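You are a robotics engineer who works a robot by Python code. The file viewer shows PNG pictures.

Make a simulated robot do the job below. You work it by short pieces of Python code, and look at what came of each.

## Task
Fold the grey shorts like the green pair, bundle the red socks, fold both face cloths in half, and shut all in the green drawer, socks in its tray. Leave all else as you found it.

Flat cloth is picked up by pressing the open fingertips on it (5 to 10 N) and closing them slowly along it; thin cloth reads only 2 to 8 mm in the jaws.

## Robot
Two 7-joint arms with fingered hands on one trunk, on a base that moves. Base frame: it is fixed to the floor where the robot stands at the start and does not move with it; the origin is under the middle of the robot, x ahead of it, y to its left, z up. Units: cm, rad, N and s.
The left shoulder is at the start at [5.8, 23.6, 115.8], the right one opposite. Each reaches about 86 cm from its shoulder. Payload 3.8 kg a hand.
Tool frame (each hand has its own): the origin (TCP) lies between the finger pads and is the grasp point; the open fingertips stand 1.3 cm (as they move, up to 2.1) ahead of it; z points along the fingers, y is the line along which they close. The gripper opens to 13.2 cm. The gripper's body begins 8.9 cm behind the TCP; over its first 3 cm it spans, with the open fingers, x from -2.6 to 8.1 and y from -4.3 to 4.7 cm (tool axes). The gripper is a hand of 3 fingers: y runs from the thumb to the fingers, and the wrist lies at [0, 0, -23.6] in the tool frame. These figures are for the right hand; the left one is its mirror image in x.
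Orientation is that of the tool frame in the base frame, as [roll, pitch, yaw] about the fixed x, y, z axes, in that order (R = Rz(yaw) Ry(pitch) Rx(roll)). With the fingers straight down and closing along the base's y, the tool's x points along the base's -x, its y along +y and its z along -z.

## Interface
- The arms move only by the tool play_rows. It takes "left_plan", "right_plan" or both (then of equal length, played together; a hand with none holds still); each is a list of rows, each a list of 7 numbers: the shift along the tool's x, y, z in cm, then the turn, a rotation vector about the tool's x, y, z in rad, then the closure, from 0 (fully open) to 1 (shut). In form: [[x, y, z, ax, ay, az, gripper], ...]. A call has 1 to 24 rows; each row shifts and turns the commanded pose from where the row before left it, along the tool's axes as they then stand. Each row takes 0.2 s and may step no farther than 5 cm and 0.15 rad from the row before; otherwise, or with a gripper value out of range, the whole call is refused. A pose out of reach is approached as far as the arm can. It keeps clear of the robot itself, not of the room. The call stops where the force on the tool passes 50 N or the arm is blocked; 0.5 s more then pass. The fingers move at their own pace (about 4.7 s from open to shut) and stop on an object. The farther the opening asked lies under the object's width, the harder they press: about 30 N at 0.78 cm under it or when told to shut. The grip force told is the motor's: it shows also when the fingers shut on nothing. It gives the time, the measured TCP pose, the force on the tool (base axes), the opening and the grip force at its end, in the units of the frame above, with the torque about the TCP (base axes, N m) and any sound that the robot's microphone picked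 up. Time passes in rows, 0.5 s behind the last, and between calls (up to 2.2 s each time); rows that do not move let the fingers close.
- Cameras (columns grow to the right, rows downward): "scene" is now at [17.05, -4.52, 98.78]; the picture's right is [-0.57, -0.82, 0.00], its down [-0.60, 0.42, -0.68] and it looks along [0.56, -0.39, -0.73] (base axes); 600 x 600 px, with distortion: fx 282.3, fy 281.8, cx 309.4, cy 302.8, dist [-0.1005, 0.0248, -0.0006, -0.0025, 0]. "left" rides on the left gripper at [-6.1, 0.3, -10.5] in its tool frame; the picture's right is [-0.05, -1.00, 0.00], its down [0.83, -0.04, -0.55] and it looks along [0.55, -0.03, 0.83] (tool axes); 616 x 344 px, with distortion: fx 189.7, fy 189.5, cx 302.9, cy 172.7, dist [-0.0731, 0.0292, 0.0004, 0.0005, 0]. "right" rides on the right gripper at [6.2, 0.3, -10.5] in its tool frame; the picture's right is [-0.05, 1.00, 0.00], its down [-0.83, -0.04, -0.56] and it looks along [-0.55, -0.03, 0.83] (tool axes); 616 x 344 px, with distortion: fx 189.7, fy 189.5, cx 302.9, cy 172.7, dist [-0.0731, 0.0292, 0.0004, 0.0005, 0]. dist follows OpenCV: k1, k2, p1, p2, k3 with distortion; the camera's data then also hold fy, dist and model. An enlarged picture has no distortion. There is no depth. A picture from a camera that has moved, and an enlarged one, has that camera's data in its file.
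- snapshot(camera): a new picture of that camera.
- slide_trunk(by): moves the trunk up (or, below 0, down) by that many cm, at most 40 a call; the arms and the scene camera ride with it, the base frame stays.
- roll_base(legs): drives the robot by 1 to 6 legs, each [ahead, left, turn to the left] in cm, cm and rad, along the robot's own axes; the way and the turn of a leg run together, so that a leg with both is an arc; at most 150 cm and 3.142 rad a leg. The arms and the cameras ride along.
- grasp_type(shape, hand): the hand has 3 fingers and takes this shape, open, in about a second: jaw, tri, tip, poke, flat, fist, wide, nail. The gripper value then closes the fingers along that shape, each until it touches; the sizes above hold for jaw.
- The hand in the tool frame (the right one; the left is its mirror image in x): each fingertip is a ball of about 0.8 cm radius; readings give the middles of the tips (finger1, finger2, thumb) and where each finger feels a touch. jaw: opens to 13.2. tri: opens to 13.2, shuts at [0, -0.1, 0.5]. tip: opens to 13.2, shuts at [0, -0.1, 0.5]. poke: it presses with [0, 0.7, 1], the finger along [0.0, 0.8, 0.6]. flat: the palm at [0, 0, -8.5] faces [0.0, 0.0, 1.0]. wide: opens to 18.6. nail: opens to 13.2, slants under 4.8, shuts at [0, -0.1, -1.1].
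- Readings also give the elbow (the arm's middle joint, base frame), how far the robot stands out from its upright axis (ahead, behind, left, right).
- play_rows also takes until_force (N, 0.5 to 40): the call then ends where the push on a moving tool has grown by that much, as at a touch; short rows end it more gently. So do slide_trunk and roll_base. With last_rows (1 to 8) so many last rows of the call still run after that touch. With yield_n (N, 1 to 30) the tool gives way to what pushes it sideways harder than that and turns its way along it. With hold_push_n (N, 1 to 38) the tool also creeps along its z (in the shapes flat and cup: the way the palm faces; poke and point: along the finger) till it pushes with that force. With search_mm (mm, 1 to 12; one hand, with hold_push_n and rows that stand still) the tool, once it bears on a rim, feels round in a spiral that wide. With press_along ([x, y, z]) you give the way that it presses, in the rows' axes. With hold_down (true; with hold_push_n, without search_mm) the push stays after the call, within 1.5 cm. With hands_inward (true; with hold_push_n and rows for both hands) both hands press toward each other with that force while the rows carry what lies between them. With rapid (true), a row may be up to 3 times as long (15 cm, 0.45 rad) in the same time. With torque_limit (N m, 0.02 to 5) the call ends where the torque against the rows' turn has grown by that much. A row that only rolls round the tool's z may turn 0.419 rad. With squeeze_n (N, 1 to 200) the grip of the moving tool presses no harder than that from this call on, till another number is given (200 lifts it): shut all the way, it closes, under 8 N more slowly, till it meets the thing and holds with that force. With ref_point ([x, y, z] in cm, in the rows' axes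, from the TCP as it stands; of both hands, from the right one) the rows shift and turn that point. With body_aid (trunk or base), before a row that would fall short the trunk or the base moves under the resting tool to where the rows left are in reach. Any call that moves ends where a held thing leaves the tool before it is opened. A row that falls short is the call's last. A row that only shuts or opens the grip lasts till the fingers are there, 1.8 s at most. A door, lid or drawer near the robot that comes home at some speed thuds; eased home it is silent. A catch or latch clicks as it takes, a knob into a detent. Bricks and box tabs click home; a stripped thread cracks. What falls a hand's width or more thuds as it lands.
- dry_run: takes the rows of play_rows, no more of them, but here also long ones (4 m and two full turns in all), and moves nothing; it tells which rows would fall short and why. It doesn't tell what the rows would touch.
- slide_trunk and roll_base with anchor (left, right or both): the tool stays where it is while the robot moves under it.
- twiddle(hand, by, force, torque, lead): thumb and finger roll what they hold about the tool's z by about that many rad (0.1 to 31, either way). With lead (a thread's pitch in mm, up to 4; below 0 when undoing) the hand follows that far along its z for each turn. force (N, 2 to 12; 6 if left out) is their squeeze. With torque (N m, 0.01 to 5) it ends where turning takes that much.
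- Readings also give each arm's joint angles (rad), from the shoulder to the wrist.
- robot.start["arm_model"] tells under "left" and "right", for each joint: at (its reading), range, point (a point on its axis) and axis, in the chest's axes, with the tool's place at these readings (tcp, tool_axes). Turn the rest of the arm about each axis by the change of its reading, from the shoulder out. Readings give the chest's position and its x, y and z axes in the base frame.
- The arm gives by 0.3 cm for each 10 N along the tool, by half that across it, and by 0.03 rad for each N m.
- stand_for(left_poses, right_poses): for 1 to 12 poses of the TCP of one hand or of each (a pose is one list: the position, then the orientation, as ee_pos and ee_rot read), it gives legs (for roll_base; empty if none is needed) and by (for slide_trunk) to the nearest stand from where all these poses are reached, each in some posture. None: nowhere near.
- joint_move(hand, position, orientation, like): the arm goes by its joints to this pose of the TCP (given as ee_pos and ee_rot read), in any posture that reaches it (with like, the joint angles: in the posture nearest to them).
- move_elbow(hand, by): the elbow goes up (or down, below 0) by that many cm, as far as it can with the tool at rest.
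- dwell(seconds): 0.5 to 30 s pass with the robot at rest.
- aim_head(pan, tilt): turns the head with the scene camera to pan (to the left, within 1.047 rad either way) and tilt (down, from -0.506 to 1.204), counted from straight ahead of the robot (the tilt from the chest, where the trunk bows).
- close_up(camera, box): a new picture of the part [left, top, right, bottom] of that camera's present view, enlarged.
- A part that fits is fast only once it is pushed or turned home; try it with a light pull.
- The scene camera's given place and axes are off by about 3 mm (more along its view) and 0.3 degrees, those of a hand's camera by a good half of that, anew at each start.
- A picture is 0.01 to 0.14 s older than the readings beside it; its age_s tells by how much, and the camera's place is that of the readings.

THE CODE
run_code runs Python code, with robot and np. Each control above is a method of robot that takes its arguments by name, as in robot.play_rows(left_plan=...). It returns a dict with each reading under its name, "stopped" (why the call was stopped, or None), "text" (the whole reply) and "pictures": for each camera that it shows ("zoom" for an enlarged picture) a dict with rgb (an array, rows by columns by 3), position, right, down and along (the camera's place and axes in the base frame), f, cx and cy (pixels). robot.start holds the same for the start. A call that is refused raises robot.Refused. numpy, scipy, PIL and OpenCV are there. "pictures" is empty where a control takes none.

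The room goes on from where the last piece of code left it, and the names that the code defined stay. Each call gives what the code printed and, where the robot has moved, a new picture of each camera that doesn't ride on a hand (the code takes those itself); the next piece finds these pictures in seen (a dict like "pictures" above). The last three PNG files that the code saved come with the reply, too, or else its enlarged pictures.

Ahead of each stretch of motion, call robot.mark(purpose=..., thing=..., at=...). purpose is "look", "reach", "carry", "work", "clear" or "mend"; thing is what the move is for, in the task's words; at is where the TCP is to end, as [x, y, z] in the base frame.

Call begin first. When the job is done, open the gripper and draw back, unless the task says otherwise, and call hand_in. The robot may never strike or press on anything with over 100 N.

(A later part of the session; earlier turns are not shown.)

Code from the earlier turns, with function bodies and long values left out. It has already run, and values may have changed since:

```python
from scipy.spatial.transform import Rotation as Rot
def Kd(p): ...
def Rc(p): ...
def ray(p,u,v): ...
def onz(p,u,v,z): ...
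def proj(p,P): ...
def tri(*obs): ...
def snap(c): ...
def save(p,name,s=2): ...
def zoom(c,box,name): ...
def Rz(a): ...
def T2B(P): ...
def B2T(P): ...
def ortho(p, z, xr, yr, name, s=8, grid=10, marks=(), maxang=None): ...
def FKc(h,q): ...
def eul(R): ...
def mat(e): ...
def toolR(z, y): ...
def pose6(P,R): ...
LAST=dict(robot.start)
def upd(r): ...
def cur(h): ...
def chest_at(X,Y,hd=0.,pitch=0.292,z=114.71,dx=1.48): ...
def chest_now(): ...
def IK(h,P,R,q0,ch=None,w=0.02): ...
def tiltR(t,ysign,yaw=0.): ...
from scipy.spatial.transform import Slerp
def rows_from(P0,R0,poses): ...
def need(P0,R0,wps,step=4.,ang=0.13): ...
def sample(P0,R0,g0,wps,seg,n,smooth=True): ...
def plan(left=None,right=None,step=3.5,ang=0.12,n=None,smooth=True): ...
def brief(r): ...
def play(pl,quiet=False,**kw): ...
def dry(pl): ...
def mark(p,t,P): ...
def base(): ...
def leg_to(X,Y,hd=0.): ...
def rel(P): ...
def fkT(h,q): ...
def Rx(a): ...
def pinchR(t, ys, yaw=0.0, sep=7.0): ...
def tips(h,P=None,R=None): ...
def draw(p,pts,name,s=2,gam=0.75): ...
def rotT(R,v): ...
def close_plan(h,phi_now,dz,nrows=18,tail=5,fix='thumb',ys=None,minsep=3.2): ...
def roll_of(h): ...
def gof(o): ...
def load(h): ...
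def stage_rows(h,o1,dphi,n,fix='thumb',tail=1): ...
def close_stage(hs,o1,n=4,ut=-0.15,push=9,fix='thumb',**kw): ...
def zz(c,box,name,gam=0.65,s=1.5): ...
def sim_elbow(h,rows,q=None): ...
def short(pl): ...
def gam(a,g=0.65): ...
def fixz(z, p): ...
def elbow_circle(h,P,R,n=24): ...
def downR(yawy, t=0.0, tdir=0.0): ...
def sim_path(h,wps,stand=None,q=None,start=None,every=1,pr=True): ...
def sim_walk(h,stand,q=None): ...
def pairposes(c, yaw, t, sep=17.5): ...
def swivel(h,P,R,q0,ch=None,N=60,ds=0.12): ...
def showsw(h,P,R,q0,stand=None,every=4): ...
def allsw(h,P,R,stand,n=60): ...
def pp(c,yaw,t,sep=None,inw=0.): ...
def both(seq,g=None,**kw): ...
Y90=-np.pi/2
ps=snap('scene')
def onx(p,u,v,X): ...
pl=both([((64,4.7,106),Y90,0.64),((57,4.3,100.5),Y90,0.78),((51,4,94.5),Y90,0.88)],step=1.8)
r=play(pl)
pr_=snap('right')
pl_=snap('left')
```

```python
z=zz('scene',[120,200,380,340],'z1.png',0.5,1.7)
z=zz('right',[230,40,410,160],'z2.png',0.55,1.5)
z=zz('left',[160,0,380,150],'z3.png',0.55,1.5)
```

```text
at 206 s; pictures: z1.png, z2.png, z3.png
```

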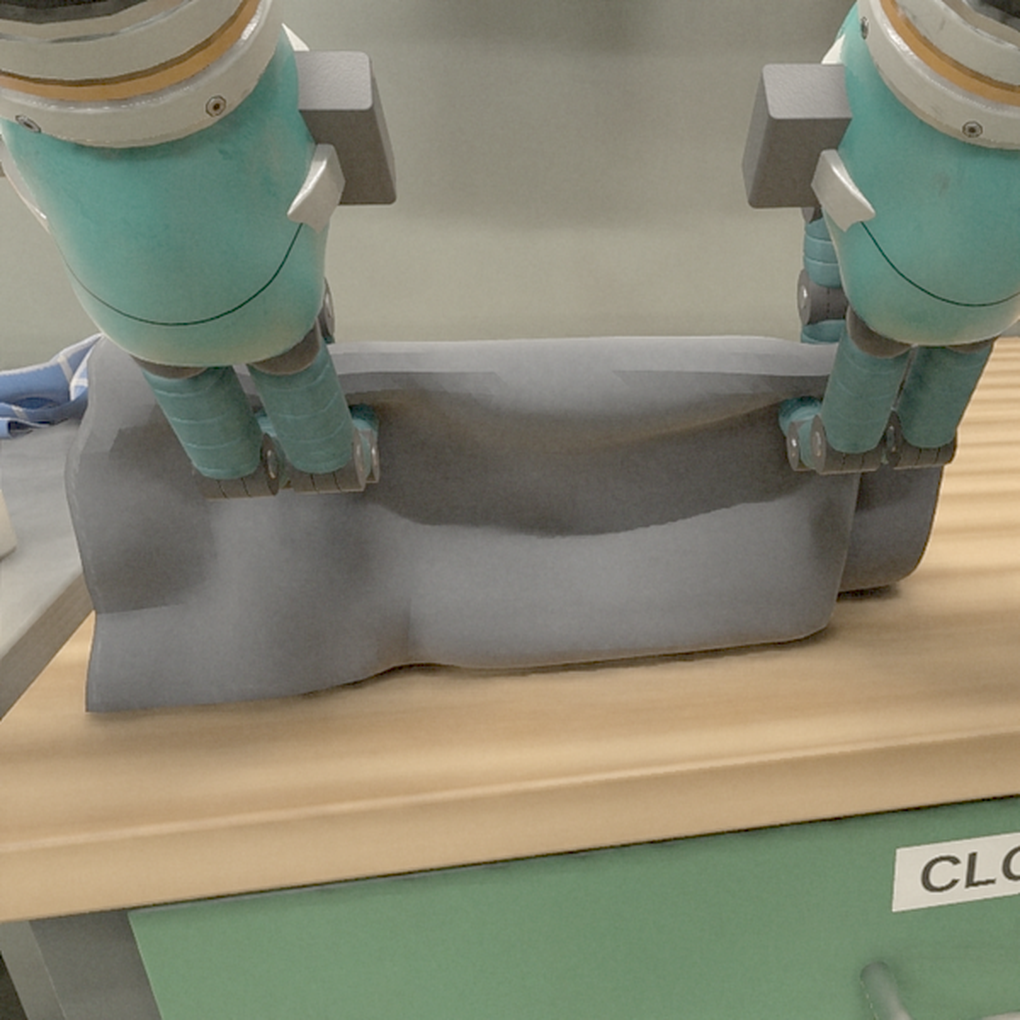

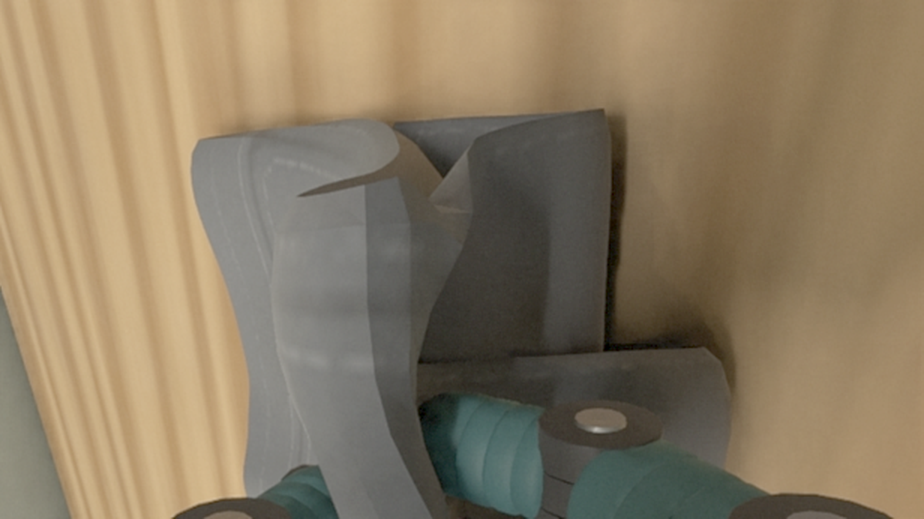

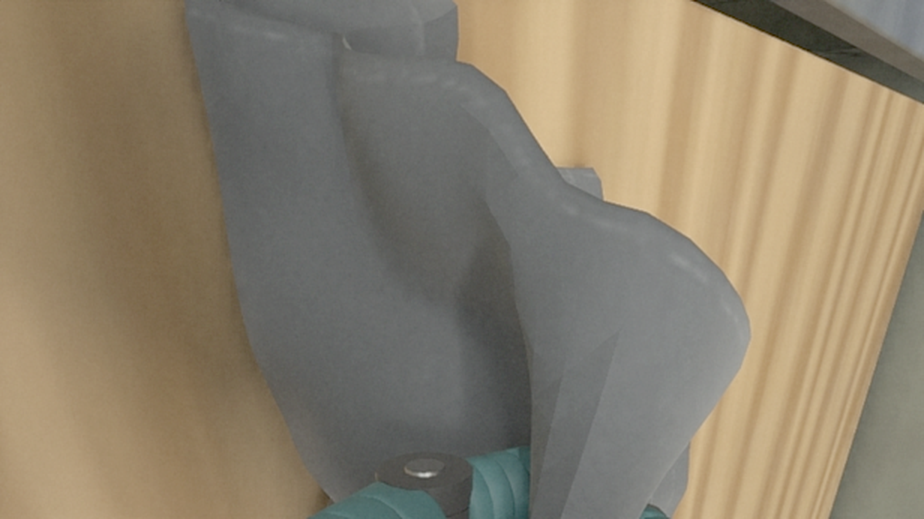

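```python
def T_onz(p,u,v,z): 
    o,d=ray(p,u,v); o=B2T(o); d=B2T(d); return o+d*(z-o[2])/d[2]
f=180/924
for nm,(u,v),z in [('inner belly',(603,110),85.5),('inner hem?',(395,123),85),('waist',(197,140),85.3),('outer belly',(712,349),85.5)]:
    print(nm,T_onz(pr_,230+u*f,40+v*f,z))
f=220/924
for nm,(u,v),z in [('belly L',(188,10),85.2),('waist corner',(595,170),85.3),('hem inner leg',(457,60),85.2),('hem',(457,5),85.2)]:
    print(nm,T_onz(pl_,160+u*f,0+v*f,z))
ps=snap('scene'); f=260/1020
for nm,(u,v),z in [('belly L',(87,712),84.7),('belly mid',(600,660),84.9),('belly R',(825,630),85),('inner belly',(900,582),85)]:
    print(nm,T_onz(ps,120+u*f,200+v*f,z))
```

```text
inner belly [55.08 -9.33 85.5 ]
inner hem? [61.31 -8.97 85.  ]
waist [69.55 -8.48 85.3 ]
outer belly [52.31 -5.61 85.5 ]
belly L [51.14 20.75 85.2 ]
waist corner [61.29 19.12 85.3 ]
hem inner leg [56.83 20.82 85.2 ]
hem [56.88 21.71 85.2 ]
belly L [37.28 16.61 84.7 ]
belly mid [36.75  4.49 84.9 ]
belly R [36.65 -1.15 85.  ]
inner belly [38.24 -3.69 85.  ]
at 206 s; pictures: none, as the robot has not moved
```

```python
for nm,(u,v),z in [('inner belly',(707,129),85.5),('inner hem?',(610,132),85),('waist',(517,143),85.3),('outer belly',(760,240),85.5)]:
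    print(nm,T_onz(pr_,u/2,v/2,z))
for nm,(u,v),z in [('belly L',(381,5),85.2),('waist corner',(618,97),85.3),('hem inner leg',(536,33),85.2),('hem',(536,3),85.2)]:
    print(nm,T_onz(pl_,u/2,v/2,z))
f=260/1020
for nm,(u,v),z in [('belly L',(87,712),84.7),('belly mid',(600,660),84.9),('belly R',(825,630),85),('inner belly',(900,582),85)]:
    print(nm,T_onz(ps,120+u*f,140+v*f,z))
```

```text
inner belly [54.38 -9.1  85.5 ]
inner hem? [61.67 -8.75 85.  ]
waist [72.78 -7.82 85.3 ]
outer belly [51.01 -4.79 85.5 ]
belly L [50.17 20.59 85.2 ]
waist corner [62.63 18.42 85.3 ]
hem inner leg [56.72 20.65 85.2 ]
hem [56.78 21.67 85.2 ]
belly L [49.47 20.23 84.7 ]
belly mid [49.44  3.32 84.9 ]
belly R [49.98 -4.88 85.  ]
inner belly [53.69 -9.03 85.  ]
at 206 s; pictures: none, as the robot has not moved
```

```python
pl=both([((47,4,92.3),Y90,0.93),((43.8,4,89.0),Y90,0.98)],step=1.5)
print(len(pl['left_plan'])); dry(pl)
r=play(pl)
ps=snap('scene');z=zz('scene',[100,220,380,400],'z1.png',0.5,1.7)
pr_=snap('right'); save(gam(pr_['rgb']),'r.png'); pl_=snap('left'); save(gam(pl_['rgb']),'l.png')
```

```text
7
every row is in reach
left fingertips at the last pose, as now bent (base frame): [[45.7, -0.3, 88.0], [45.0, -2.6, 88.0], [46.4, -1.7, 89.7]]
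right fingertips at the last pose, as now bent (base frame): [[39.8, -18.4, 87.9], [40.6, -16.1, 87.9], [41.3, -17.6, 89.8]]
t 207.8 stopped: None
  left [43.82 12.35 89.  ] z [ 0.83 -0.   -0.55] F [ 1.   -0.84 -0.3 ] open 0.95 gf 14.0 q [ 2.14  0.52 -2.15  2.23 -2.6   1.48  2.54] elb [ 32.8   30.23 124.49]
  right [43.81 -4.29 88.95] z [ 0.83  0.   -0.56] F [ 0.92  0.08 -0.3 ] open 1.18 gf 14.5 q [ 2.06  0.75 -2.19  2.35 -2.79  1.48  2.45] elb [ 31.77 -23.81 123.51]
   > left joints allow a turn about the tool's z of: [6.109, -1.047]
   > right joints allow a turn about the tool's z of: [0.873, -5.934]
   > stops so far: 2
at 208 s; pictures: scene, z1.png, r.png, l.png
```

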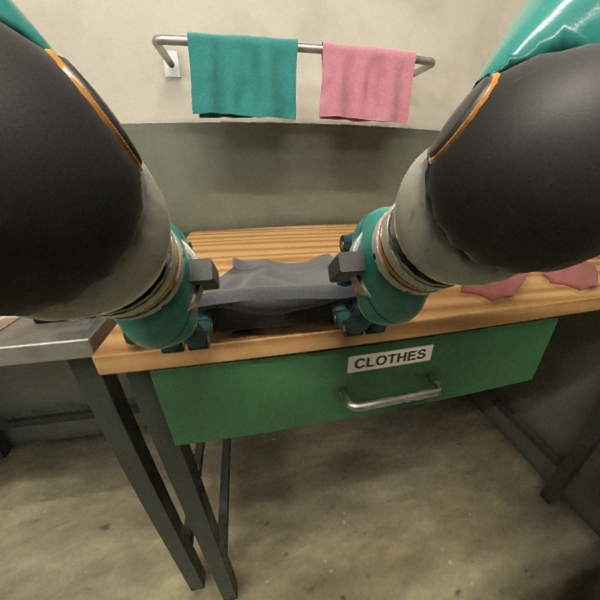

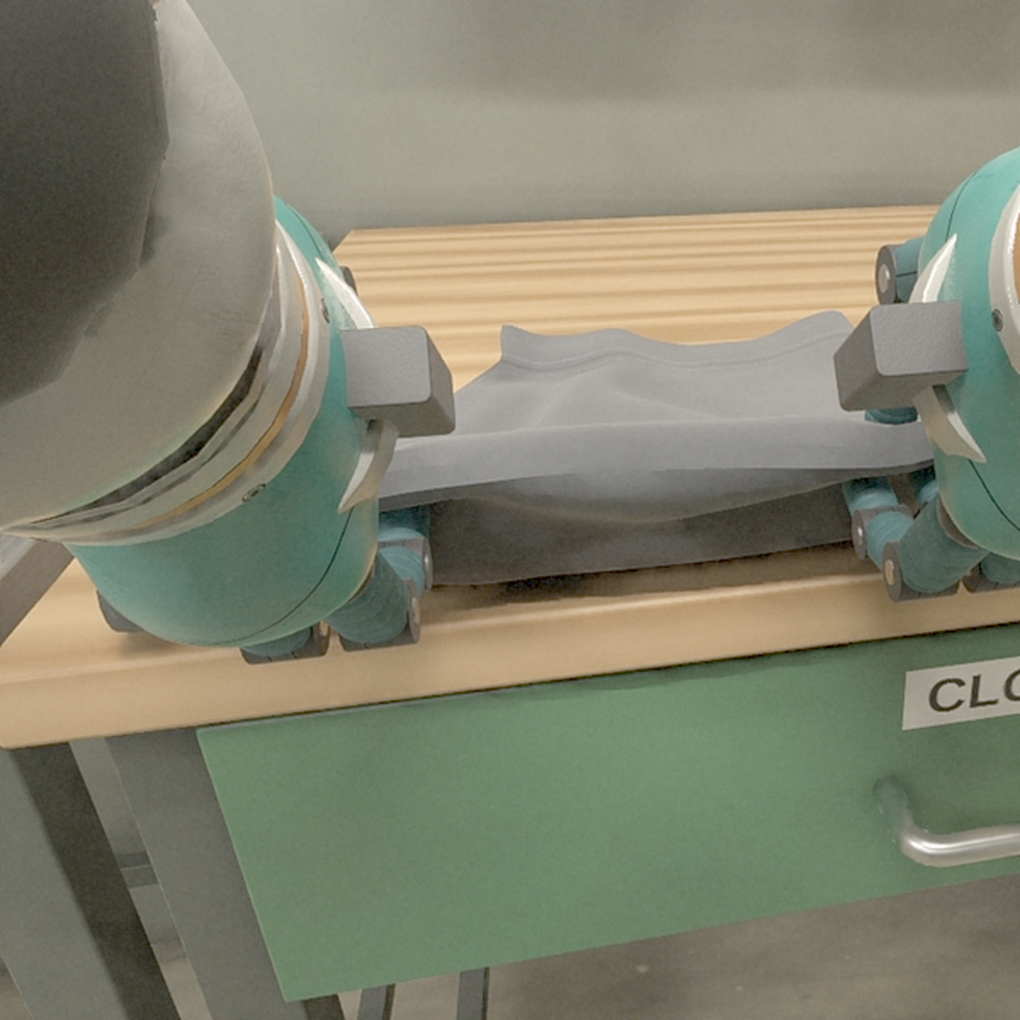

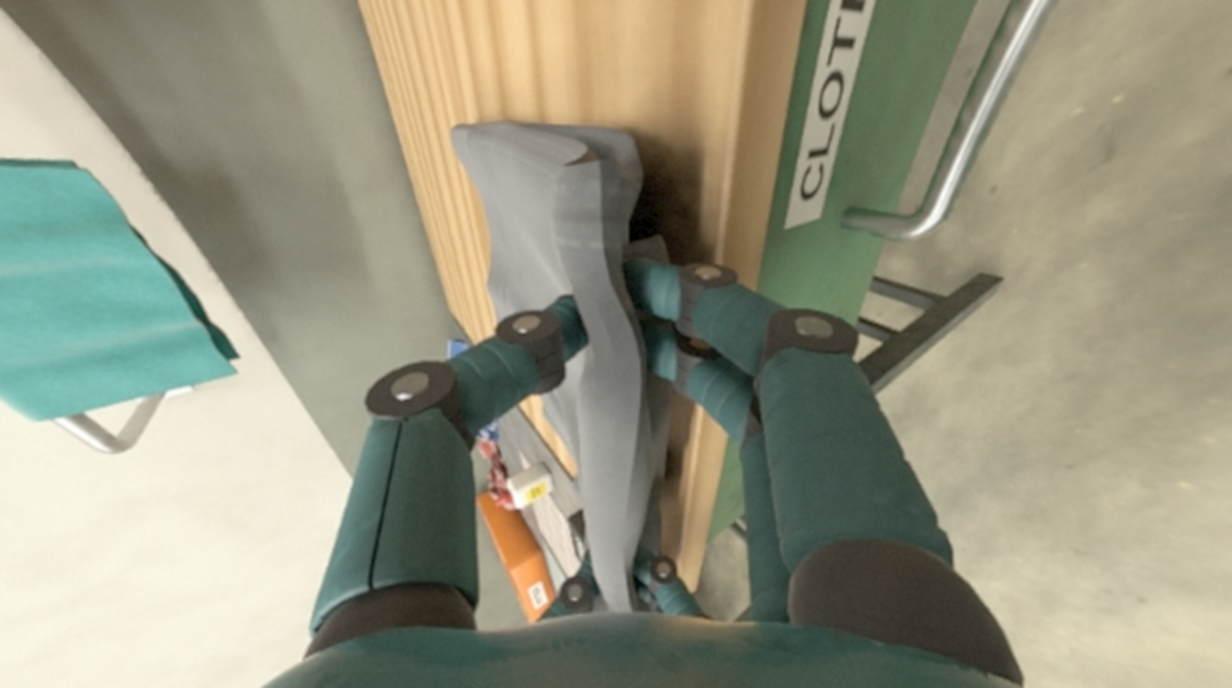

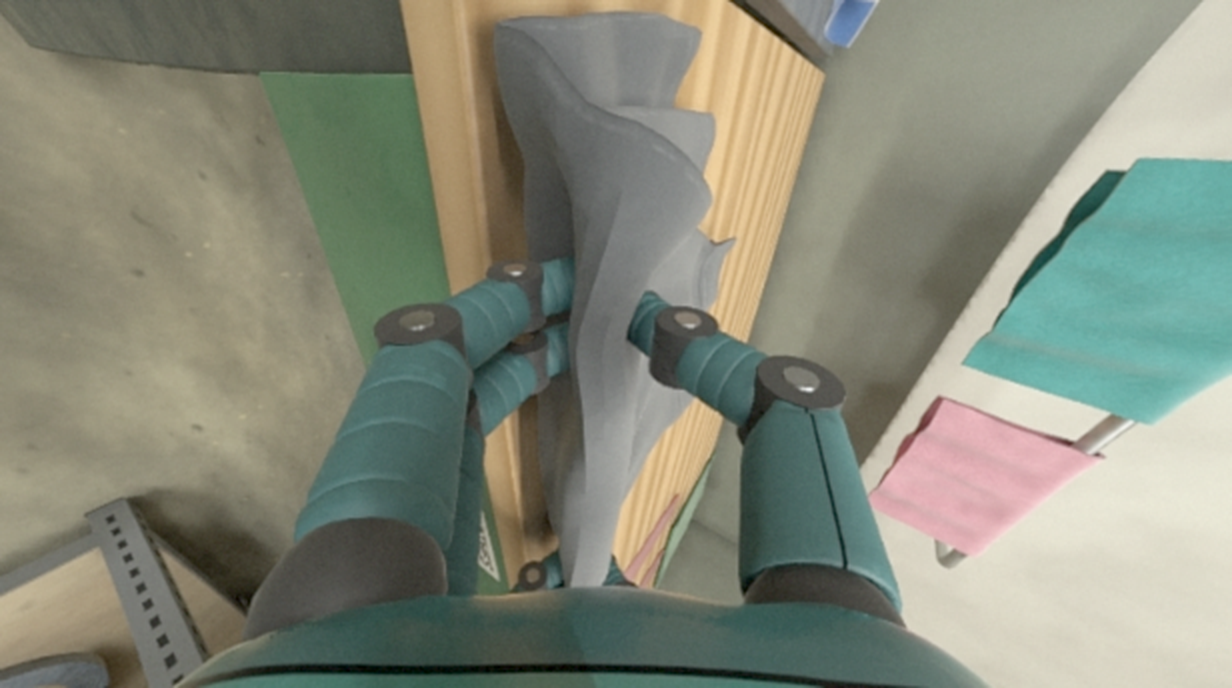

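```python
pl=both([((42.6,4,87.5),Y90,0.97),((42.0,4,86.2),Y90,0.95)],step=1.0)
dry(pl)
r=play(pl)
mark('clear','grey shorts',(33,12.3,87))
pl=both([((41.6,4,85.9),Y90,0.94)],g=gof(7.0),n=9)
r=play(pl)
ps=snap('scene');z=zz('scene',[100,220,380,400],'z1.png',0.5,1.7)
pr_=snap('right'); save(gam(pr_['rgb']),'r.png'); pl_=snap('left'); save(gam(pl_['rgb']),'l.png')
```

```text
every row is in reach
left fingertips at the last pose, as now bent (base frame): [[43.9, 0.2, 85.2], [43.2, -2.0, 85.2], [44.6, -1.2, 86.9]]
right fingertips at the last pose, as now bent (base frame): [[38.1, -17.8, 85.2], [38.9, -15.6, 85.1], [39.6, -17.1, 87.0]]
t 209.2 stopped: None
  left [42.01 12.34 86.23] z [ 0.81  0.   -0.58] F [ 1.   -0.52  1.5 ] open 0.95 gf 13.9 q [ 2.08  0.47 -2.16  2.23 -2.62  1.5   2.58] elb [ 33.23  29.21 122.3 ]
  right [41.99 -4.3  86.16] z [ 0.81 -0.   -0.58] F [0.82 0.05 0.1 ] open 1.18 gf 14.1 q [ 1.98  0.7  -2.2   2.34 -2.82  1.51  2.48] elb [ 32.38 -23.07 121.11]
   > left joints allow a turn about the tool's z of: [6.109, -0.873]
   > right joints allow a turn about the tool's z of: [0.698, -5.934]
   > stops so far: 2
t 211.5 stopped: None
  left [41.57 12.29 85.79] z [ 0.81  0.   -0.59] F [ 0.88 -0.46 -0.3 ] open 6.92 gf 0.1 q [ 2.07  0.46 -2.16  2.23 -2.62  1.51  2.58] elb [ 33.28  29.11 121.89]
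  right [41.61 -4.34 85.95] z [ 0.81 -0.   -0.59] F [ 0.47 -0.17  0.4 ] open 6.88 gf 0.0 q [ 1.98  0.7  -2.2   2.35 -2.82  1.52  2.48] elb [ 32.42 -23.2  120.92]
   > left joints allow a turn about the tool's z of: [6.109, -0.873]
   > right joints allow a turn about the tool's z of: [0.698, -5.934]
   > stops so far: 2
at 212 s; pictures: scene, z1.png, r.png, l.png
```

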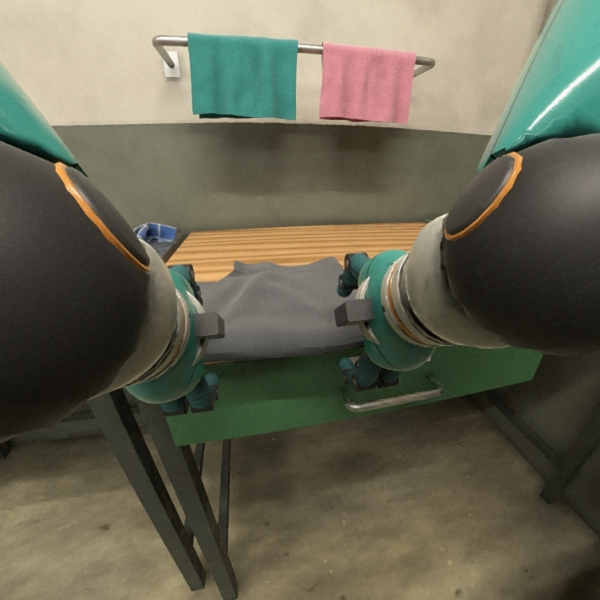

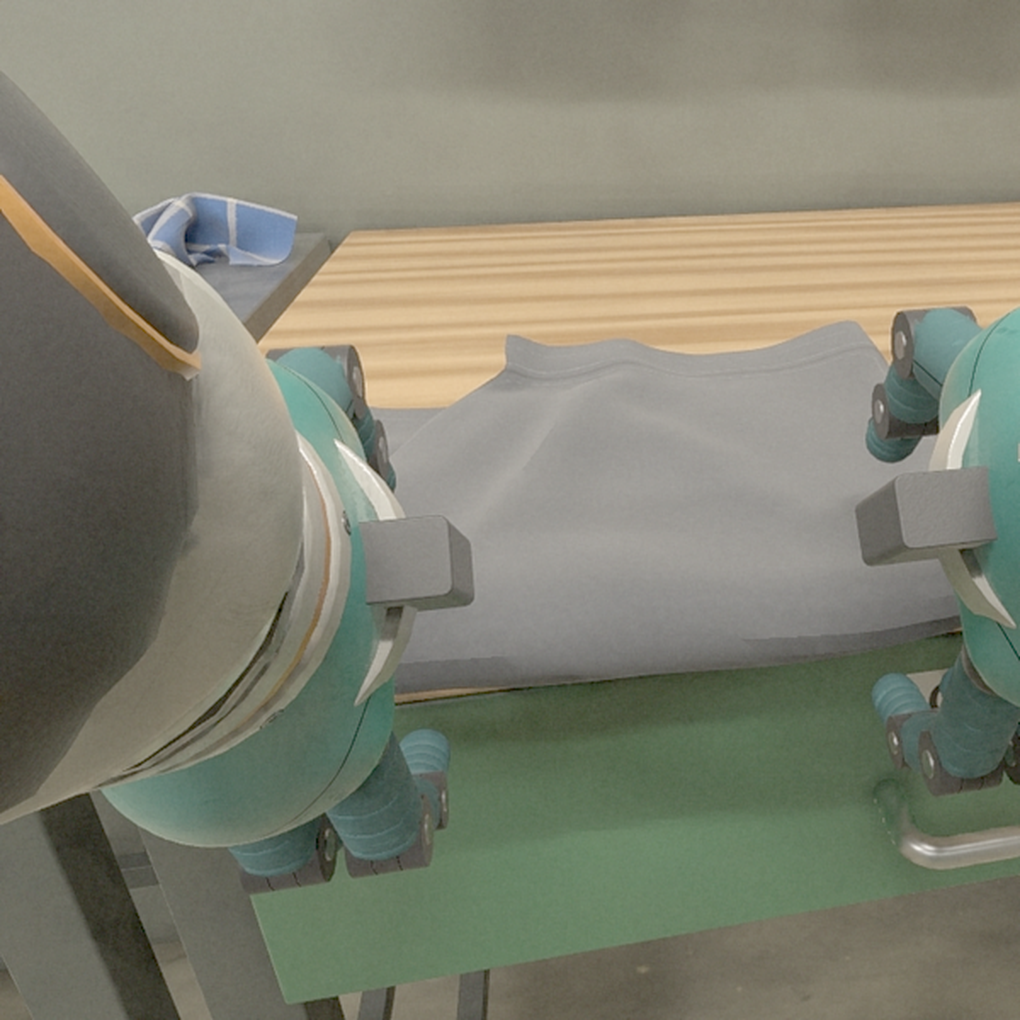

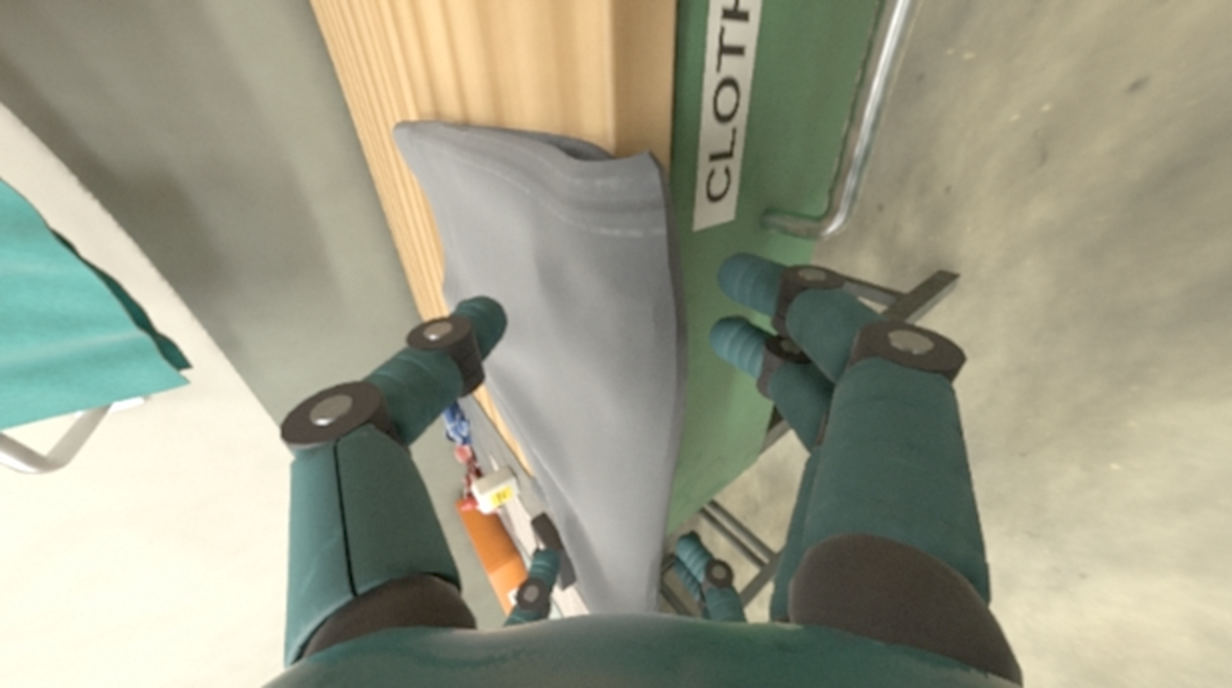

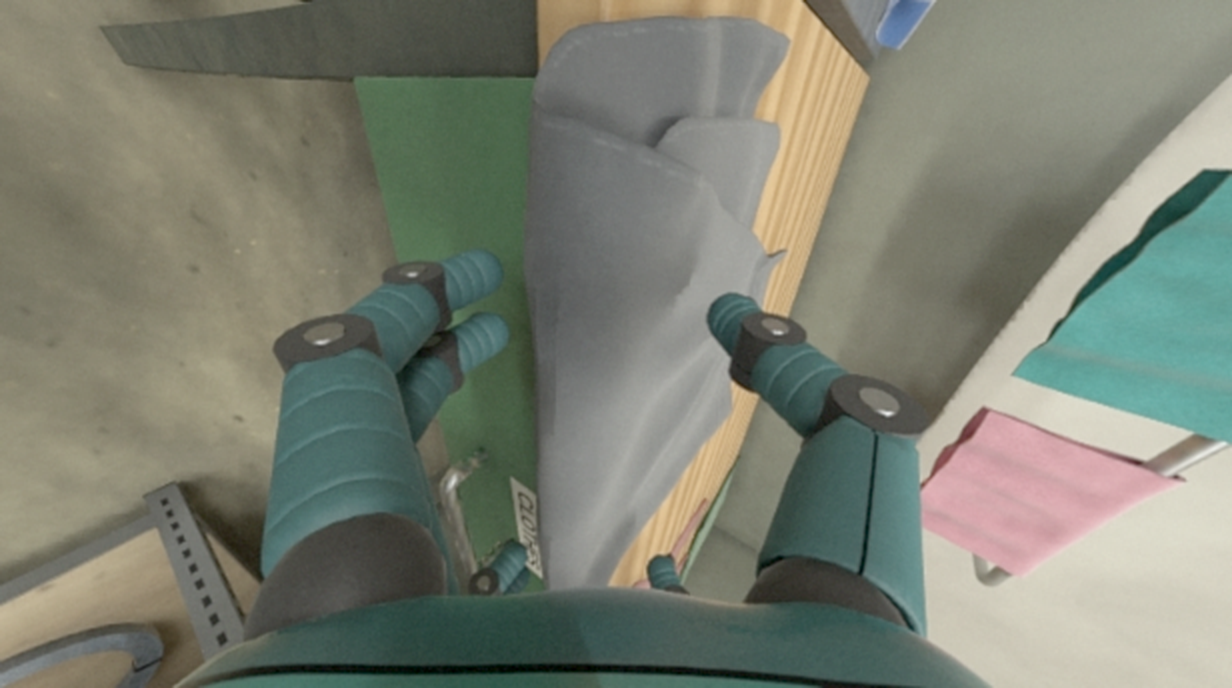

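```python
RS=downR(-3.676)
def fp(t): return pp((0,0,0),Y90,t)[0][1]
Lw=[((37.3,12.4,85.7),fp(0.86),None),((36.5,14,93),fp(0.72),None),((39,24,103),fp(0.6),None),((40,30,108),fp(0.6),None)]
Rw=[((37.3,-4.4,85.7),fp(0.86),None),((36.5,-6,93),fp(0.68),None),((38,-19,99),rotT(fp(0.3),np.array([0,0,-0.25])),None),((38.5,-33,99),RS,gof(7.2))]
pl=plan(left=Lw,right=Rw,step=3.5)
print(len(pl['left_plan'])); dry(pl)
e=sim_elbow('right',pl['right_plan']); print(np.round(e[::2],2))
e=sim_elbow('left',pl['left_plan']); print(np.round(e[::3],2))
```

```text
12
right hand would fall short: row 3, 4 (row 3: joint 3, 4, 7 at its end (1 is at the shoulder); short by 1.7 cm and 0.035 rad; another posture of the arm reaches the last pose; with body_aid the robot looks for a place from which the rows are in reach)
left fingertips at the last pose, as now bent (base frame): [[44.7, 18.6, 105.2], [44.0, 16.3, 105.2], [51.0, 15.4, 110.1]]
right fingertips at the last pose, as now bent (base frame): [[23.0, -40.7, 98.4], [24.8, -39.1, 98.4], [29.7, -46.4, 98.5]]
[[ 32.56 -22.78 120.47   1.97   0.69  -2.18   2.45  -2.77   1.58   2.51   0.  ]
 [ 25.09 -11.16 138.16   2.64   0.46  -2.54   2.48  -2.53   0.92   2.88   1.13]
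 [ 20.84 -23.4  141.6    2.75   0.86  -2.54   2.48  -2.15   0.73   2.31   0.3 ]
 [ 16.24 -34.53 138.77   2.78   1.25  -2.54   2.36  -1.65   0.83   1.63   0.  ]
 [ 13.6  -39.59 135.17   2.75   1.45  -2.54   2.19  -1.4    1.     1.3    0.  ]
 [ 11.94 -42.14 132.48   2.7    1.57  -2.54   1.98  -1.23   1.15   1.08   0.  ]]
[[ 33.25  28.6  121.83   2.07   0.45  -2.12   2.32  -2.56   1.56   2.62   0.  ]
 [ 29.7   35.95 131.45   2.3    0.75  -1.98   2.47  -2.23   1.32   2.38   0.  ]
 [ 17.1   39.02 144.25   2.91   0.91  -2.54   2.48  -2.03   0.7    2.13   0.  ]
 [ 13.27  50.25 140.03   2.94   1.31  -2.47   2.43  -1.75   0.88   1.58   0.  ]]
at 212 s; pictures: scene
```

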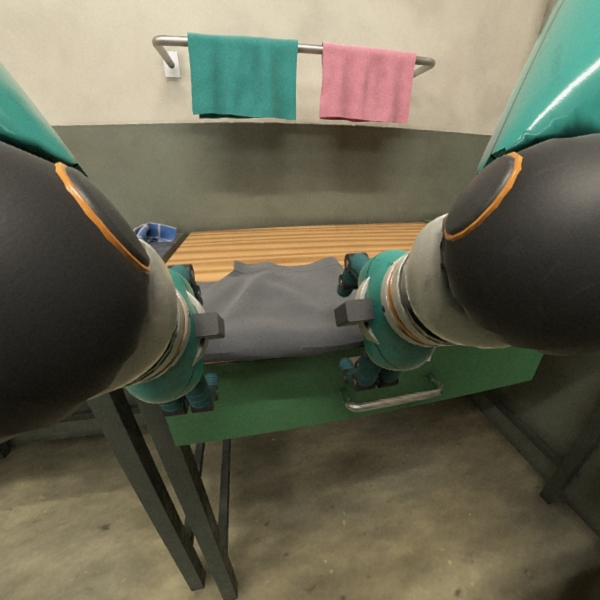

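```python
Lw=[((39.5,12.4,86.2),fp(0.72),None),((39.5,13,93),fp(0.52),None),((42,19,100),fp(0.5),None),((44,26,105),fp(0.5),None)]
Rw=[((39.5,-4.4,86.2),fp(0.72),None),((39.5,-5,93),fp(0.48),None),((42,-12,98),rotT(fp(0.25),np.array([0,0,-0.2])),None),((44,-21,98),RS,gof(7.2))]
pl=plan(left=Lw,right=Rw,step=3.2)
print(len(pl['left_plan'])); dry(pl)
e=sim_elbow('right',pl['right_plan']); print(np.round(e[::2],2)); print(e[-1])
qq=e[-1][3:10]
e=sim_elbow('left',pl['left_plan']); print(np.round(e[::3],2))
print('after base move')
q=sim_path('right',[((58.5,-45,90),RS),((58.5,-45,86),RS),((62,-45,110),RS),((58.5,-65,90),RS),((58.5,-65,86),RS),((60,-62,108),RS)],stand=(14,-2,0),q=qq,start=(np.array([62,-31,98.]),RS))
```

```text
11
every row is in reach
left fingertips at the last pose, as now bent (base frame): [[47.0, 13.7, 102.5], [46.3, 11.4, 102.5], [53.7, 10.3, 106.7]]
right fingertips at the last pose, as now bent (base frame): [[31.8, -30.9, 97.4], [33.7, -29.4, 97.4], [38.5, -36.6, 97.6]]
[[ 31.91 -24.06 122.55   2.02   0.75  -2.16   2.38  -2.71   1.42   2.44   0.  ]
 [ 29.47 -26.67 128.     2.18   0.88  -2.11   2.38  -2.36   1.14   2.22   0.  ]
 [ 25.4  -30.05 132.84   2.35   1.04  -2.05   2.29  -1.85   1.01   1.83   0.  ]
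 [ 22.5  -34.05 132.97   2.37   1.2   -2.03   2.13  -1.51   1.07   1.5    0.  ]
 [ 21.43 -36.23 131.69   2.33   1.27  -2.04   1.97  -1.32   1.14   1.36   0.  ]
 [ 20.8  -37.72 130.37   2.28   1.33  -2.04   1.78  -1.16   1.23   1.25   0.  ]]
[ 20.8  -37.72 130.37   2.28   1.33  -2.04   1.78  -1.16   1.23   1.25   0.  ]
[[ 33.01  30.3  123.42   2.1    0.51  -2.12   2.26  -2.52   1.42   2.53   0.  ]
 [ 29.73  36.24 131.28   2.3    0.76  -1.99   2.26  -2.03   1.1    2.13   0.  ]
 [ 24.89  43.76 134.79   2.42   1.04  -1.99   2.26  -1.8    1.05   1.77   0.  ]
 [ 20.4   49.53 135.03   2.49   1.26  -2.01   2.23  -1.66   1.06   1.47   0.  ]]
after base move
right [ 58.5 -45.   90. ] elb [ 32.59 -53.21 126.09] rack 10.1 err 0.00 [ 2.13  1.63 -2.17  1.78 -1.29  1.11  0.95]
right [ 58.5 -45.   86. ] elb [ 34.14 -52.79 125.12] rack 10.8 err 0.00 [ 2.05  1.58 -2.19  1.77 -1.31  1.    0.96]
right [ 62. -45. 110.] elb [ 32.88 -51.1  130.65] rack 9.5 err 0.00 [ 2.44  1.57 -2.01  1.48 -1.14  1.63  0.83]
right [ 58.5 -65.   90. ] elb [ 32.55 -53.99 123.61] rack 8.1 err 0.00 [ 1.92  1.64 -2.17  1.13 -1.01  1.18  0.22]
right [ 58.5 -65.   86. ] elb [ 33.79 -53.78 122.18] rack 10.6 err 0.00 [ 1.81  1.59 -2.17  1.11 -0.94  1.08  0.2 ]
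right [ 60. -62. 108.] elb [ 31.77 -52.75 128.22] rack 8.7 err 0.00 [ 2.3   1.64 -2.06  1.05 -1.18  1.65  0.31]
at 212 s; pictures: scene
```

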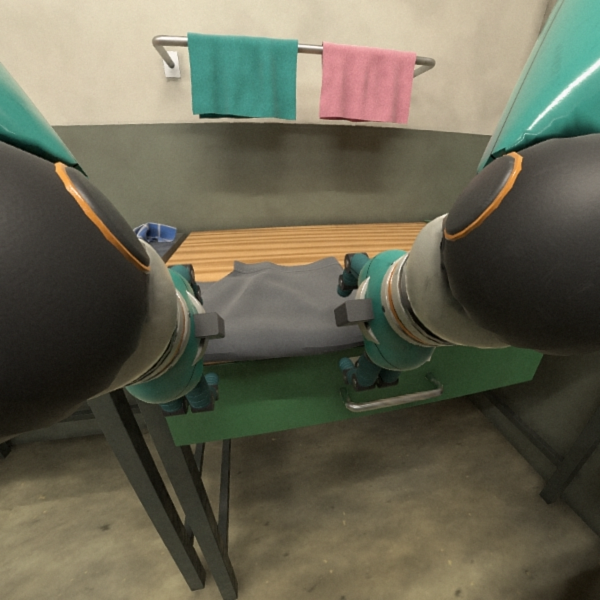

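```python
def segd(a,b,pt=np.array([22.5,-46.5])):
    best=1e9
    for s in np.linspace(0,1,15):
        p=a+(b-a)*s; best=min(best,np.hypot(max(p[0]-22.5,0),max(p[1]+46.5,0)))
    return best
def armd(pts): return min(segd(pts[1],pts[3]),segd(pts[3],pts[5]))
def sim2(h,wps,stand=None,q=None,start=None):
    q=np.array(LAST[h+'_joint angles']) if q is None else q; P,R=cur(h) if start is None else start
    ch=chest_at(*stand) if stand is not None else None
    for w in wps:
        Pn,Rn=w[0],w[1]
        n=int(np.ceil(max(np.linalg.norm(np.array(Pn)-P)/3,Rot.from_matrix(R.T@Rn).magnitude()/.12,1))); em=0; ymin=1e9
        sl=Slerp([0,1],Rot.from_matrix([R,Rn]))
        for i in range(1,n+1):
            q,e,pts=IK(h,P+(np.array(Pn)-P)*i/n,sl(i/n).as_matrix(),q,ch); em=max(em,e); ymin=min(ymin,armd(pts))
        P=np.array(Pn,float);R=Rn
        print(h[0],P,'elb',np.round(pts[3]),'rack %.1f'%ymin,'err %.2f'%em,q)
    return q
def ride(P,R,s0,s1):
    d=Rz(s1[2]-s0[2]); Pn=d@(np.array(P,float)-[s0[0],s0[1],0])+[s1[0],s1[1],0]
    return Pn,rotT(R,np.array([0,0,s1[2]-s0[2]]))
s0=(*base()[0],base()[1])
for s1 in [(17,-2,0.3),(18,-4,0.4)]:
    Rpre=rotT(RS,np.array([0,0,-s1[2]*0.5]))
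    Rw=[((39.5,-4.4,86.2),fp(0.72),None),((39.5,-5,93),fp(0.48),None),((41,-12,98),rotT(fp(0.25),np.array([0,0,-0.25])),None),((42,-21,98),Rpre,gof(7.2))]
    q=sim2('right',Rw)
    st=ride(Rw[-1][0],Rpre,s0,s1); print('rides to',st[0])
    q=sim2('right',[((58.5,-45,90),RS),((58.5,-45,86),RS),((62,-45,110),RS),((58.5,-65,90),RS),((58.5,-65,86),RS),((60,-62,108),RS)],stand=s1,q=q,start=st)
```

```text
r [39.5 -4.4 86.2] elb [ 31. -25. 124.] rack 23.1 err 0.00 [ 2.07  0.8  -2.14  2.38 -2.58  1.3   2.37]
r [39.5 -5.  93. ] elb [ 27. -29. 132.] rack 18.2 err 0.00 [ 2.32  0.99 -2.07  2.33 -2.02  1.01  1.95]
r [ 41. -12.  98.] elb [ 22. -34. 133.] rack 12.2 err 0.00 [ 2.39  1.21 -2.05  2.14 -1.48  1.08  1.54]
r [ 42. -21.  98.] elb [ 20. -38. 131.] rack 8.0 err 0.00 [ 2.32  1.37 -2.08  1.87 -1.17  1.22  1.44]
rides to [ 69.52 -15.39  98.  ]
r [ 58.5 -45.   90. ] elb [ 31. -54. 120.] rack 8.0 err 0.00 [ 2.23  2.33 -2.18  2.06 -1.56  1.37  0.96]
r [ 58.5 -45.   86. ] elb [ 32. -54. 120.] rack 8.3 err 0.00 [ 2.22  2.29 -2.32  2.04 -1.6   1.22  0.98]
r [ 62. -45. 110.] elb [ 36. -53. 122.] rack 8.3 err 0.00 [ 2.39  2.18 -1.72  1.8  -1.34  1.94  0.95]
r [ 58.5 -65.   90. ] elb [ 31. -55. 118.] rack 7.4 err 0.00 [ 2.36  2.36 -2.28  1.36 -1.5   1.43  0.27]
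r [ 58.5 -65.   86. ] elb [ 31. -54. 117.] rack 8.1 err 0.00 [ 2.43  2.35 -2.45  1.33 -1.49  1.32  0.26]
r [ 60. -62. 108.] elb [ 33. -54. 121.] rack 7.9 err 0.00 [ 2.32  2.26 -1.74  1.33 -1.55  1.93  0.35]
r [39.5 -4.4 86.2] elb [ 31. -25. 124.] rack 23.1 err 0.00 [ 2.07  0.8  -2.14  2.38 -2.58  1.3   2.37]
r [39.5 -5.  93. ] elb [ 27. -29. 132.] rack 18.2 err 0.00 [ 2.32  0.99 -2.07  2.33 -2.02  1.01  1.95]
r [ 41. -12.  98.] elb [ 22. -34. 133.] rack 12.2 err 0.00 [ 2.39  1.21 -2.05  2.14 -1.48  1.08  1.54]
r [ 42. -21.  98.] elb [ 20. -38. 131.] rack 8.1 err 0.00 [ 2.32  1.36 -2.09  1.87 -1.17  1.21  1.49]
rides to [ 71.6  -12.08  98.  ]
r [ 58.5 -45.   90. ] elb [ 31. -55. 118.] rack 8.2 err 0.00 [ 2.17  2.54 -2.11  2.17 -1.6   1.44  0.99]
r [ 58.5 -45.   86. ] elb [ 32. -55. 117.] rack 8.5 err 0.00 [ 2.19  2.51 -2.26  2.14 -1.68  1.31  1.  ]
r [ 62. -45. 110.] elb [ 37. -55. 121.] rack 8.8 err 0.00 [ 2.24  2.34 -1.55  1.91 -1.3   1.98  1.  ]
r [ 58.5 -65.   90. ] elb [ 31. -55. 119.] rack 7.4 err 0.00 [ 2.12  2.52 -2.12  1.49 -1.47  1.39  0.29]
r [ 58.5 -65.   86. ] elb [ 31. -55. 118.] rack 8.5 err 0.00 [ 2.18  2.51 -2.27  1.47 -1.48  1.29  0.29]
r [ 60. -62. 108.] elb [ 32. -55. 123.] rack 8.0 err 0.00 [ 1.99  2.45 -1.55  1.46 -1.42  1.86  0.38]
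at 212 s; pictures: none, as the robot has not moved
```

```python
q0=np.array([1.92,1.64,-2.17,1.13,-1.01,1.18,0.22])
for st in [(18,-2,0),(18,-4,-0.2),(19,-4,0.2),(20,2,-0.15)]:
    for P in [(58.5,-65,86),(58.5,-45,86),(62,-45,110)]:
        S=swivel('right',P,RS,q0,chest_at(*st))
        o=[]
        for q,e in S:
            _,_,pts,_=FKc('right',q); c,C=chest_at(*st); pts=B2T(pts@C.T+c); o.append((armd(pts),e,q))
        o2=o[::max(1,len(o)//4)]
        print(st,P,' | '.join('%.0f (%.0f %.0f %.0f) q3 %.1f'%(a,*e,q[2]) for a,e,q in o2))
```

```text
(18, -2, 0) (58.5, -65, 86) 9 (35 -54 124) q3 -2.5 | 7 (32 -56 121) q3 -1.7 | 6 (31 -57 118) q3 -0.8 | 5 (30 -57 109) q3 -0.0
(18, -2, 0) (58.5, -45, 86) 10 (36 -53 127) q3 -2.5 | 8 (34 -55 123) q3 -1.8 | 7 (33 -56 119) q3 -1.1 | 6 (31 -57 113) q3 -0.4
(18, -2, 0) (62, -45, 110) 8 (33 -52 133) q3 -2.5 | 8 (33 -53 130) q3 -2.0 | 9 (34 -54 127) q3 -1.6 | 9 (35 -54 125) q3 -1.1 | 10 (36 -55 122) q3 -0.7
(18, -4, -0.2) (58.5, -65, 86) 7 (35 -55 125) q3 -2.5 | 4 (32 -57 121) q3 -1.9 | 3 (30 -59 116) q3 -1.2 | 2 (29 -58 109) q3 -0.6 | 4 (31 -55 102) q3 -0.0
(18, -4, -0.2) (58.5, -45, 86) 9 (37 -51 130) q3 -2.5 | 6 (34 -55 124) q3 -2.0 | 5 (33 -57 118) q3 -1.4 | 4 (32 -58 112) q3 -0.9 | 4 (31 -56 103) q3 -0.4
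(18, -4, -0.2) (62, -45, 110) 8 (33 -48 138) q3 -2.5 | 7 (33 -51 135) q3 -2.1 | 6 (33 -53 131) q3 -1.8 | 6 (34 -54 127) q3 -1.4 | 7 (36 -55 124) q3 -1.0
(19, -4, 0.2) (58.5, -65, 86) 8 (31 -58 118) q3 -2.5 | 10 (34 -56 125) q3 -2.0 | 11 (36 -55 127) q3 -1.2 | 13 (41 -52 130) q3 -0.7 | 17 (48 -45 129) q3 -0.6
(19, -4, 0.2) (58.5, -45, 86) 10 (34 -57 121) q3 -2.5 | 11 (35 -56 125) q3 -1.9 | 11 (36 -55 127) q3 -1.2 | 12 (38 -53 130) q3 -0.6 | 16 (43 -45 135) q3 -0.4
(19, -4, 0.2) (62, -45, 110) 11 (37 -56 122) q3 -2.2 | 11 (36 -56 125) q3 -1.6 | 11 (35 -56 127) q3 -1.1 | 10 (34 -54 131) q3 -0.6 | 10 (33 -46 139) q3 -0.5
(20, 2, -0.15) (58.5, -65, 86) 11 (37 -50 123) q3 -2.5 | 8 (33 -52 119) q3 -1.8 | 7 (32 -53 115) q3 -1.0 | 7 (31 -52 108) q3 -0.3 | 10 (35 -49 101) q3 0.3
(20, 2, -0.15) (58.5, -45, 86) 11 (36 -49 128) q3 -2.5 | 8 (33 -52 123) q3 -1.9 | 6 (31 -53 118) q3 -1.3 | 5 (30 -53 112) q3 -0.6 | 6 (30 -51 101) q3 -0.1
(20, 2, -0.15) (62, -45, 110) 9 (32 -46 135) q3 -2.5 | 9 (32 -48 132) q3 -2.1 | 9 (33 -50 129) q3 -1.7 | 9 (33 -50 126) q3 -1.4 | 9 (34 -51 123) q3 -1.0
at 212 s; pictures: none, as the robot has not moved
```

```python
import io,contextlib
def simq(h,wps,stand,q,start):
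    P,R=start; ch=chest_at(*stand); em=0; dm=1e9
    for w in wps:
        Pn,Rn=np.array(w[0],float),w[1]
        n=int(np.ceil(max(np.linalg.norm(Pn-P)/5,Rot.from_matrix(R.T@Rn).magnitude()/.2,1)))
        sl=Slerp([0,1],Rot.from_matrix([R,Rn]))
        for i in range(1,n+1):
            q,e,pts=IK(h,P+(Pn-P)*i/n,sl(i/n).as_matrix(),q,ch); em=max(em,e); dm=min(dm,armd(pts))
        P=Pn;R=Rn
    return q,em,dm
qpre=np.array([2.39,1.21,-2.05,2.14,-1.48,1.08,1.54]); Ppre=(41,-12,98); Rpre=rotT(fp(0.25),np.array([0,0,-0.25]))
for X in (18,20):
  for Y in (1,5,9):
    for hd in (0,0.2):
        s1=(X,Y,hd); st=ride(Ppre,Rpre,s0,s1)
        q,e1,d1=simq('right',[((58.5,-45,90),RS),((58.5,-45,86),RS),((62,-42,109),RS),((52,-40,88),RS)],s1,qpre,st)
        q,e2,d2=simq('right',[((58.5,-65,90),RS),((58.5,-65,86),RS),((59,-62,100),RS),((62,-42,109),RS)],s1,q,(np.array([52,-40,88.]),RS))
        print(s1,'%.1f %.1f | %.1f %.1f'%(e1,d1,e2,d2))
```

```text
(18, 1, 0) 0.0 4.9 | 0.0 3.9
(18, 1, 0.2) 0.0 3.1 | 0.0 2.5
(18, 5, 0) 0.0 3.6 | 0.0 3.4
(18, 5, 0.2) 0.0 1.3 | 0.0 1.4
(18, 9, 0) 0.0 2.6 | 0.0 3.1
(18, 9, 0.2) 0.0 2.3 | 0.0 2.4
(20, 1, 0) 0.0 5.2 | 0.0 4.1
(20, 1, 0.2) 0.0 2.8 | 0.0 2.2
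(20, 5, 0) 0.0 3.5 | 0.0 3.2
(20, 5, 0.2) 0.0 1.0 | 0.0 1.2
(20, 9, 0) 0.0 2.2 | 0.0 2.6
(20, 9, 0.2) 0.0 2.7 | 0.0 2.7
at 212 s; pictures: none, as the robot has not moved
```

```python
def best_clear(P,R,st,q0=np.array([2.2,1.3,-2.3,1.5,-1.1,1.1,0.6])):
    S=swivel('right',P,R,q0,chest_at(*st),ds=0.15); c,C=chest_at(*st); o=[]
    for q,e in S:
        if q[2]<-2.5 or q[2]>-2.0: continue
        _,_,pts,_=FKc('right',q); pts=B2T(pts@C.T+c); o.append((armd(pts),q[2]))
    return '%.0f..%.0f'%(min(o)[0],max(o)[0]) if o else 'none'
for X in (14,18,21):
  for Y in (2,6,10):
    for hd in (-0.3,0):
        st=(X,Y,hd)
        print(st,[best_clear(P,RS,st) for P in [(58.5,-65,86),(58.5,-45,86),(60,-43,108),(62,-25,88)]])
```

```text
(14, 2, -0.3) ['none', '7..11', '8..10', '16..20']
(14, 2, 0) ['10..11', '8..9', '7..7', '17..19']
(14, 6, -0.3) ['none', '9..13', '10..12', '18..22']
(14, 6, 0) ['14..15', '9..10', '8..8', '18..20']
(14, 10, -0.3) ['none', '11..15', '13..15', '19..23']
(14, 10, 0) ['none', '10..13', '9..10', '18..21']
(18, 2, -0.3) ['9..10', '8..11', '7..9', '16..21']
(18, 2, 0) ['10..11', '9..10', '7..8', '18..20']
(18, 6, -0.3) ['none', '9..12', '9..10', '17..22']
(18, 6, 0) ['14..15', '9..10', '8..8', '19..21']
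(18, 10, -0.3) ['none', '10..14', '11..13', '18..23']
(18, 10, 0) ['19..20', '10..11', '9..9', '19..20']
(21, 2, -0.3) ['9..11', '8..10', '7..8', '17..21']
(21, 2, 0) ['11..12', '9..10', '8..8', '19..21']
(21, 6, -0.3) ['13..14', '9..12', '8..9', '18..22']
(21, 6, 0) ['14..15', '10..10', '8..8', '19..21']
(21, 10, -0.3) ['none', '10..14', '10..12', '19..23']
(21, 10, 0) ['18..19', '10..10', '9..9', '19..20']
at 212 s; pictures: none, as the robot has not moved
```

```python
Lw=[((39.5,12.4,86.2),fp(0.72),None),((39.5,13,93),fp(0.52),None),((41,16,103),fp(0.45),None)]
Rw=[((39.5,-4.4,86.2),fp(0.72),None),((39.5,-5,93),fp(0.48),None),((41,-16,98),rotT(fp(0.15),np.array([0,0,-0.3])),gof(7.2))]
pl=plan(left=Lw,right=Rw,step=3.0)
print(len(pl['left_plan'])); dry(pl)
r=play(pl)
if not r['stopped']:
    mark('reach','red socks',(58.5,-45,86))
    r=upd(robot.roll_base(legs=[leg_to(18,8,0)])); brief(r); print(base())
    r=upd(robot.aim_head(pan=-0.6,tilt=0.6))
    ps=snap('scene'); ortho(ps,85.0,(36,112),(-92,30),'o1.png',s=9,grid=10)
    pl_=snap('left'); save(gam(pl_['rgb']),'l.png');pr_=snap('right'); save(gam(pr_['rgb']),'r.png')
```

```text
9
every row is in reach
left fingertips at the last pose, as now bent (base frame): [[41.0, 5.1, 100.7], [40.3, 2.8, 100.7], [47.9, 1.7, 104.5]]
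right fingertips at the last pose, as now bent (base frame): [[30.1, -26.2, 96.8], [31.6, -24.3, 96.8], [37.9, -30.1, 98.2]]
t 213.9 stopped: None
  left [ 41.06  16.02 103.09] z [ 0.43 -0.   -0.9 ] F [ 0.69 -0.2  -0.2 ] open 6.95 gf 0.0 q [ 2.51  1.   -1.94  2.18 -1.56  1.06  1.64] elb [ 23.92  42.31 136.99]
  right [ 40.91 -15.97  97.97] z [ 0.14 -0.04 -0.99] F [ 0.22 -0.03  0.1 ] open 7.07 gf 0.0 q [ 2.42  1.29 -2.13  2.06 -1.33  1.09  1.36] elb [ 20.24 -36.4  133.09]
   > left joints allow a turn about the tool's z of: [4.538, -1.222]
   > right joints allow a turn about the tool's z of: [1.745, -4.363]
   > stops so far: 2
t 215.9 stopped: None
  left [ 62.9   16.91 103.  ] z [ 0.43  0.   -0.9 ] F [ 0.76  0.24 -0.1 ] open 6.95 gf 0.0 q [ 2.51  1.   -1.94  2.18 -1.56  1.06  1.64] elb [ 45.37  42.91 136.99]
  right [ 63.18 -15.08  97.91] z [ 0.14 -0.04 -0.99] F [ 0.13 -0.07  0.  ] open 7.07 gf 0.0 q [ 2.42  1.29 -2.14  2.07 -1.34  1.09  1.36] elb [ 42.7  -35.76 133.1 ]
   > stops so far: 2
(array([17.25,  8.09]), 0.0040000000000000036)
at 217 s; pictures: scene, o1.png, l.png, r.png
```

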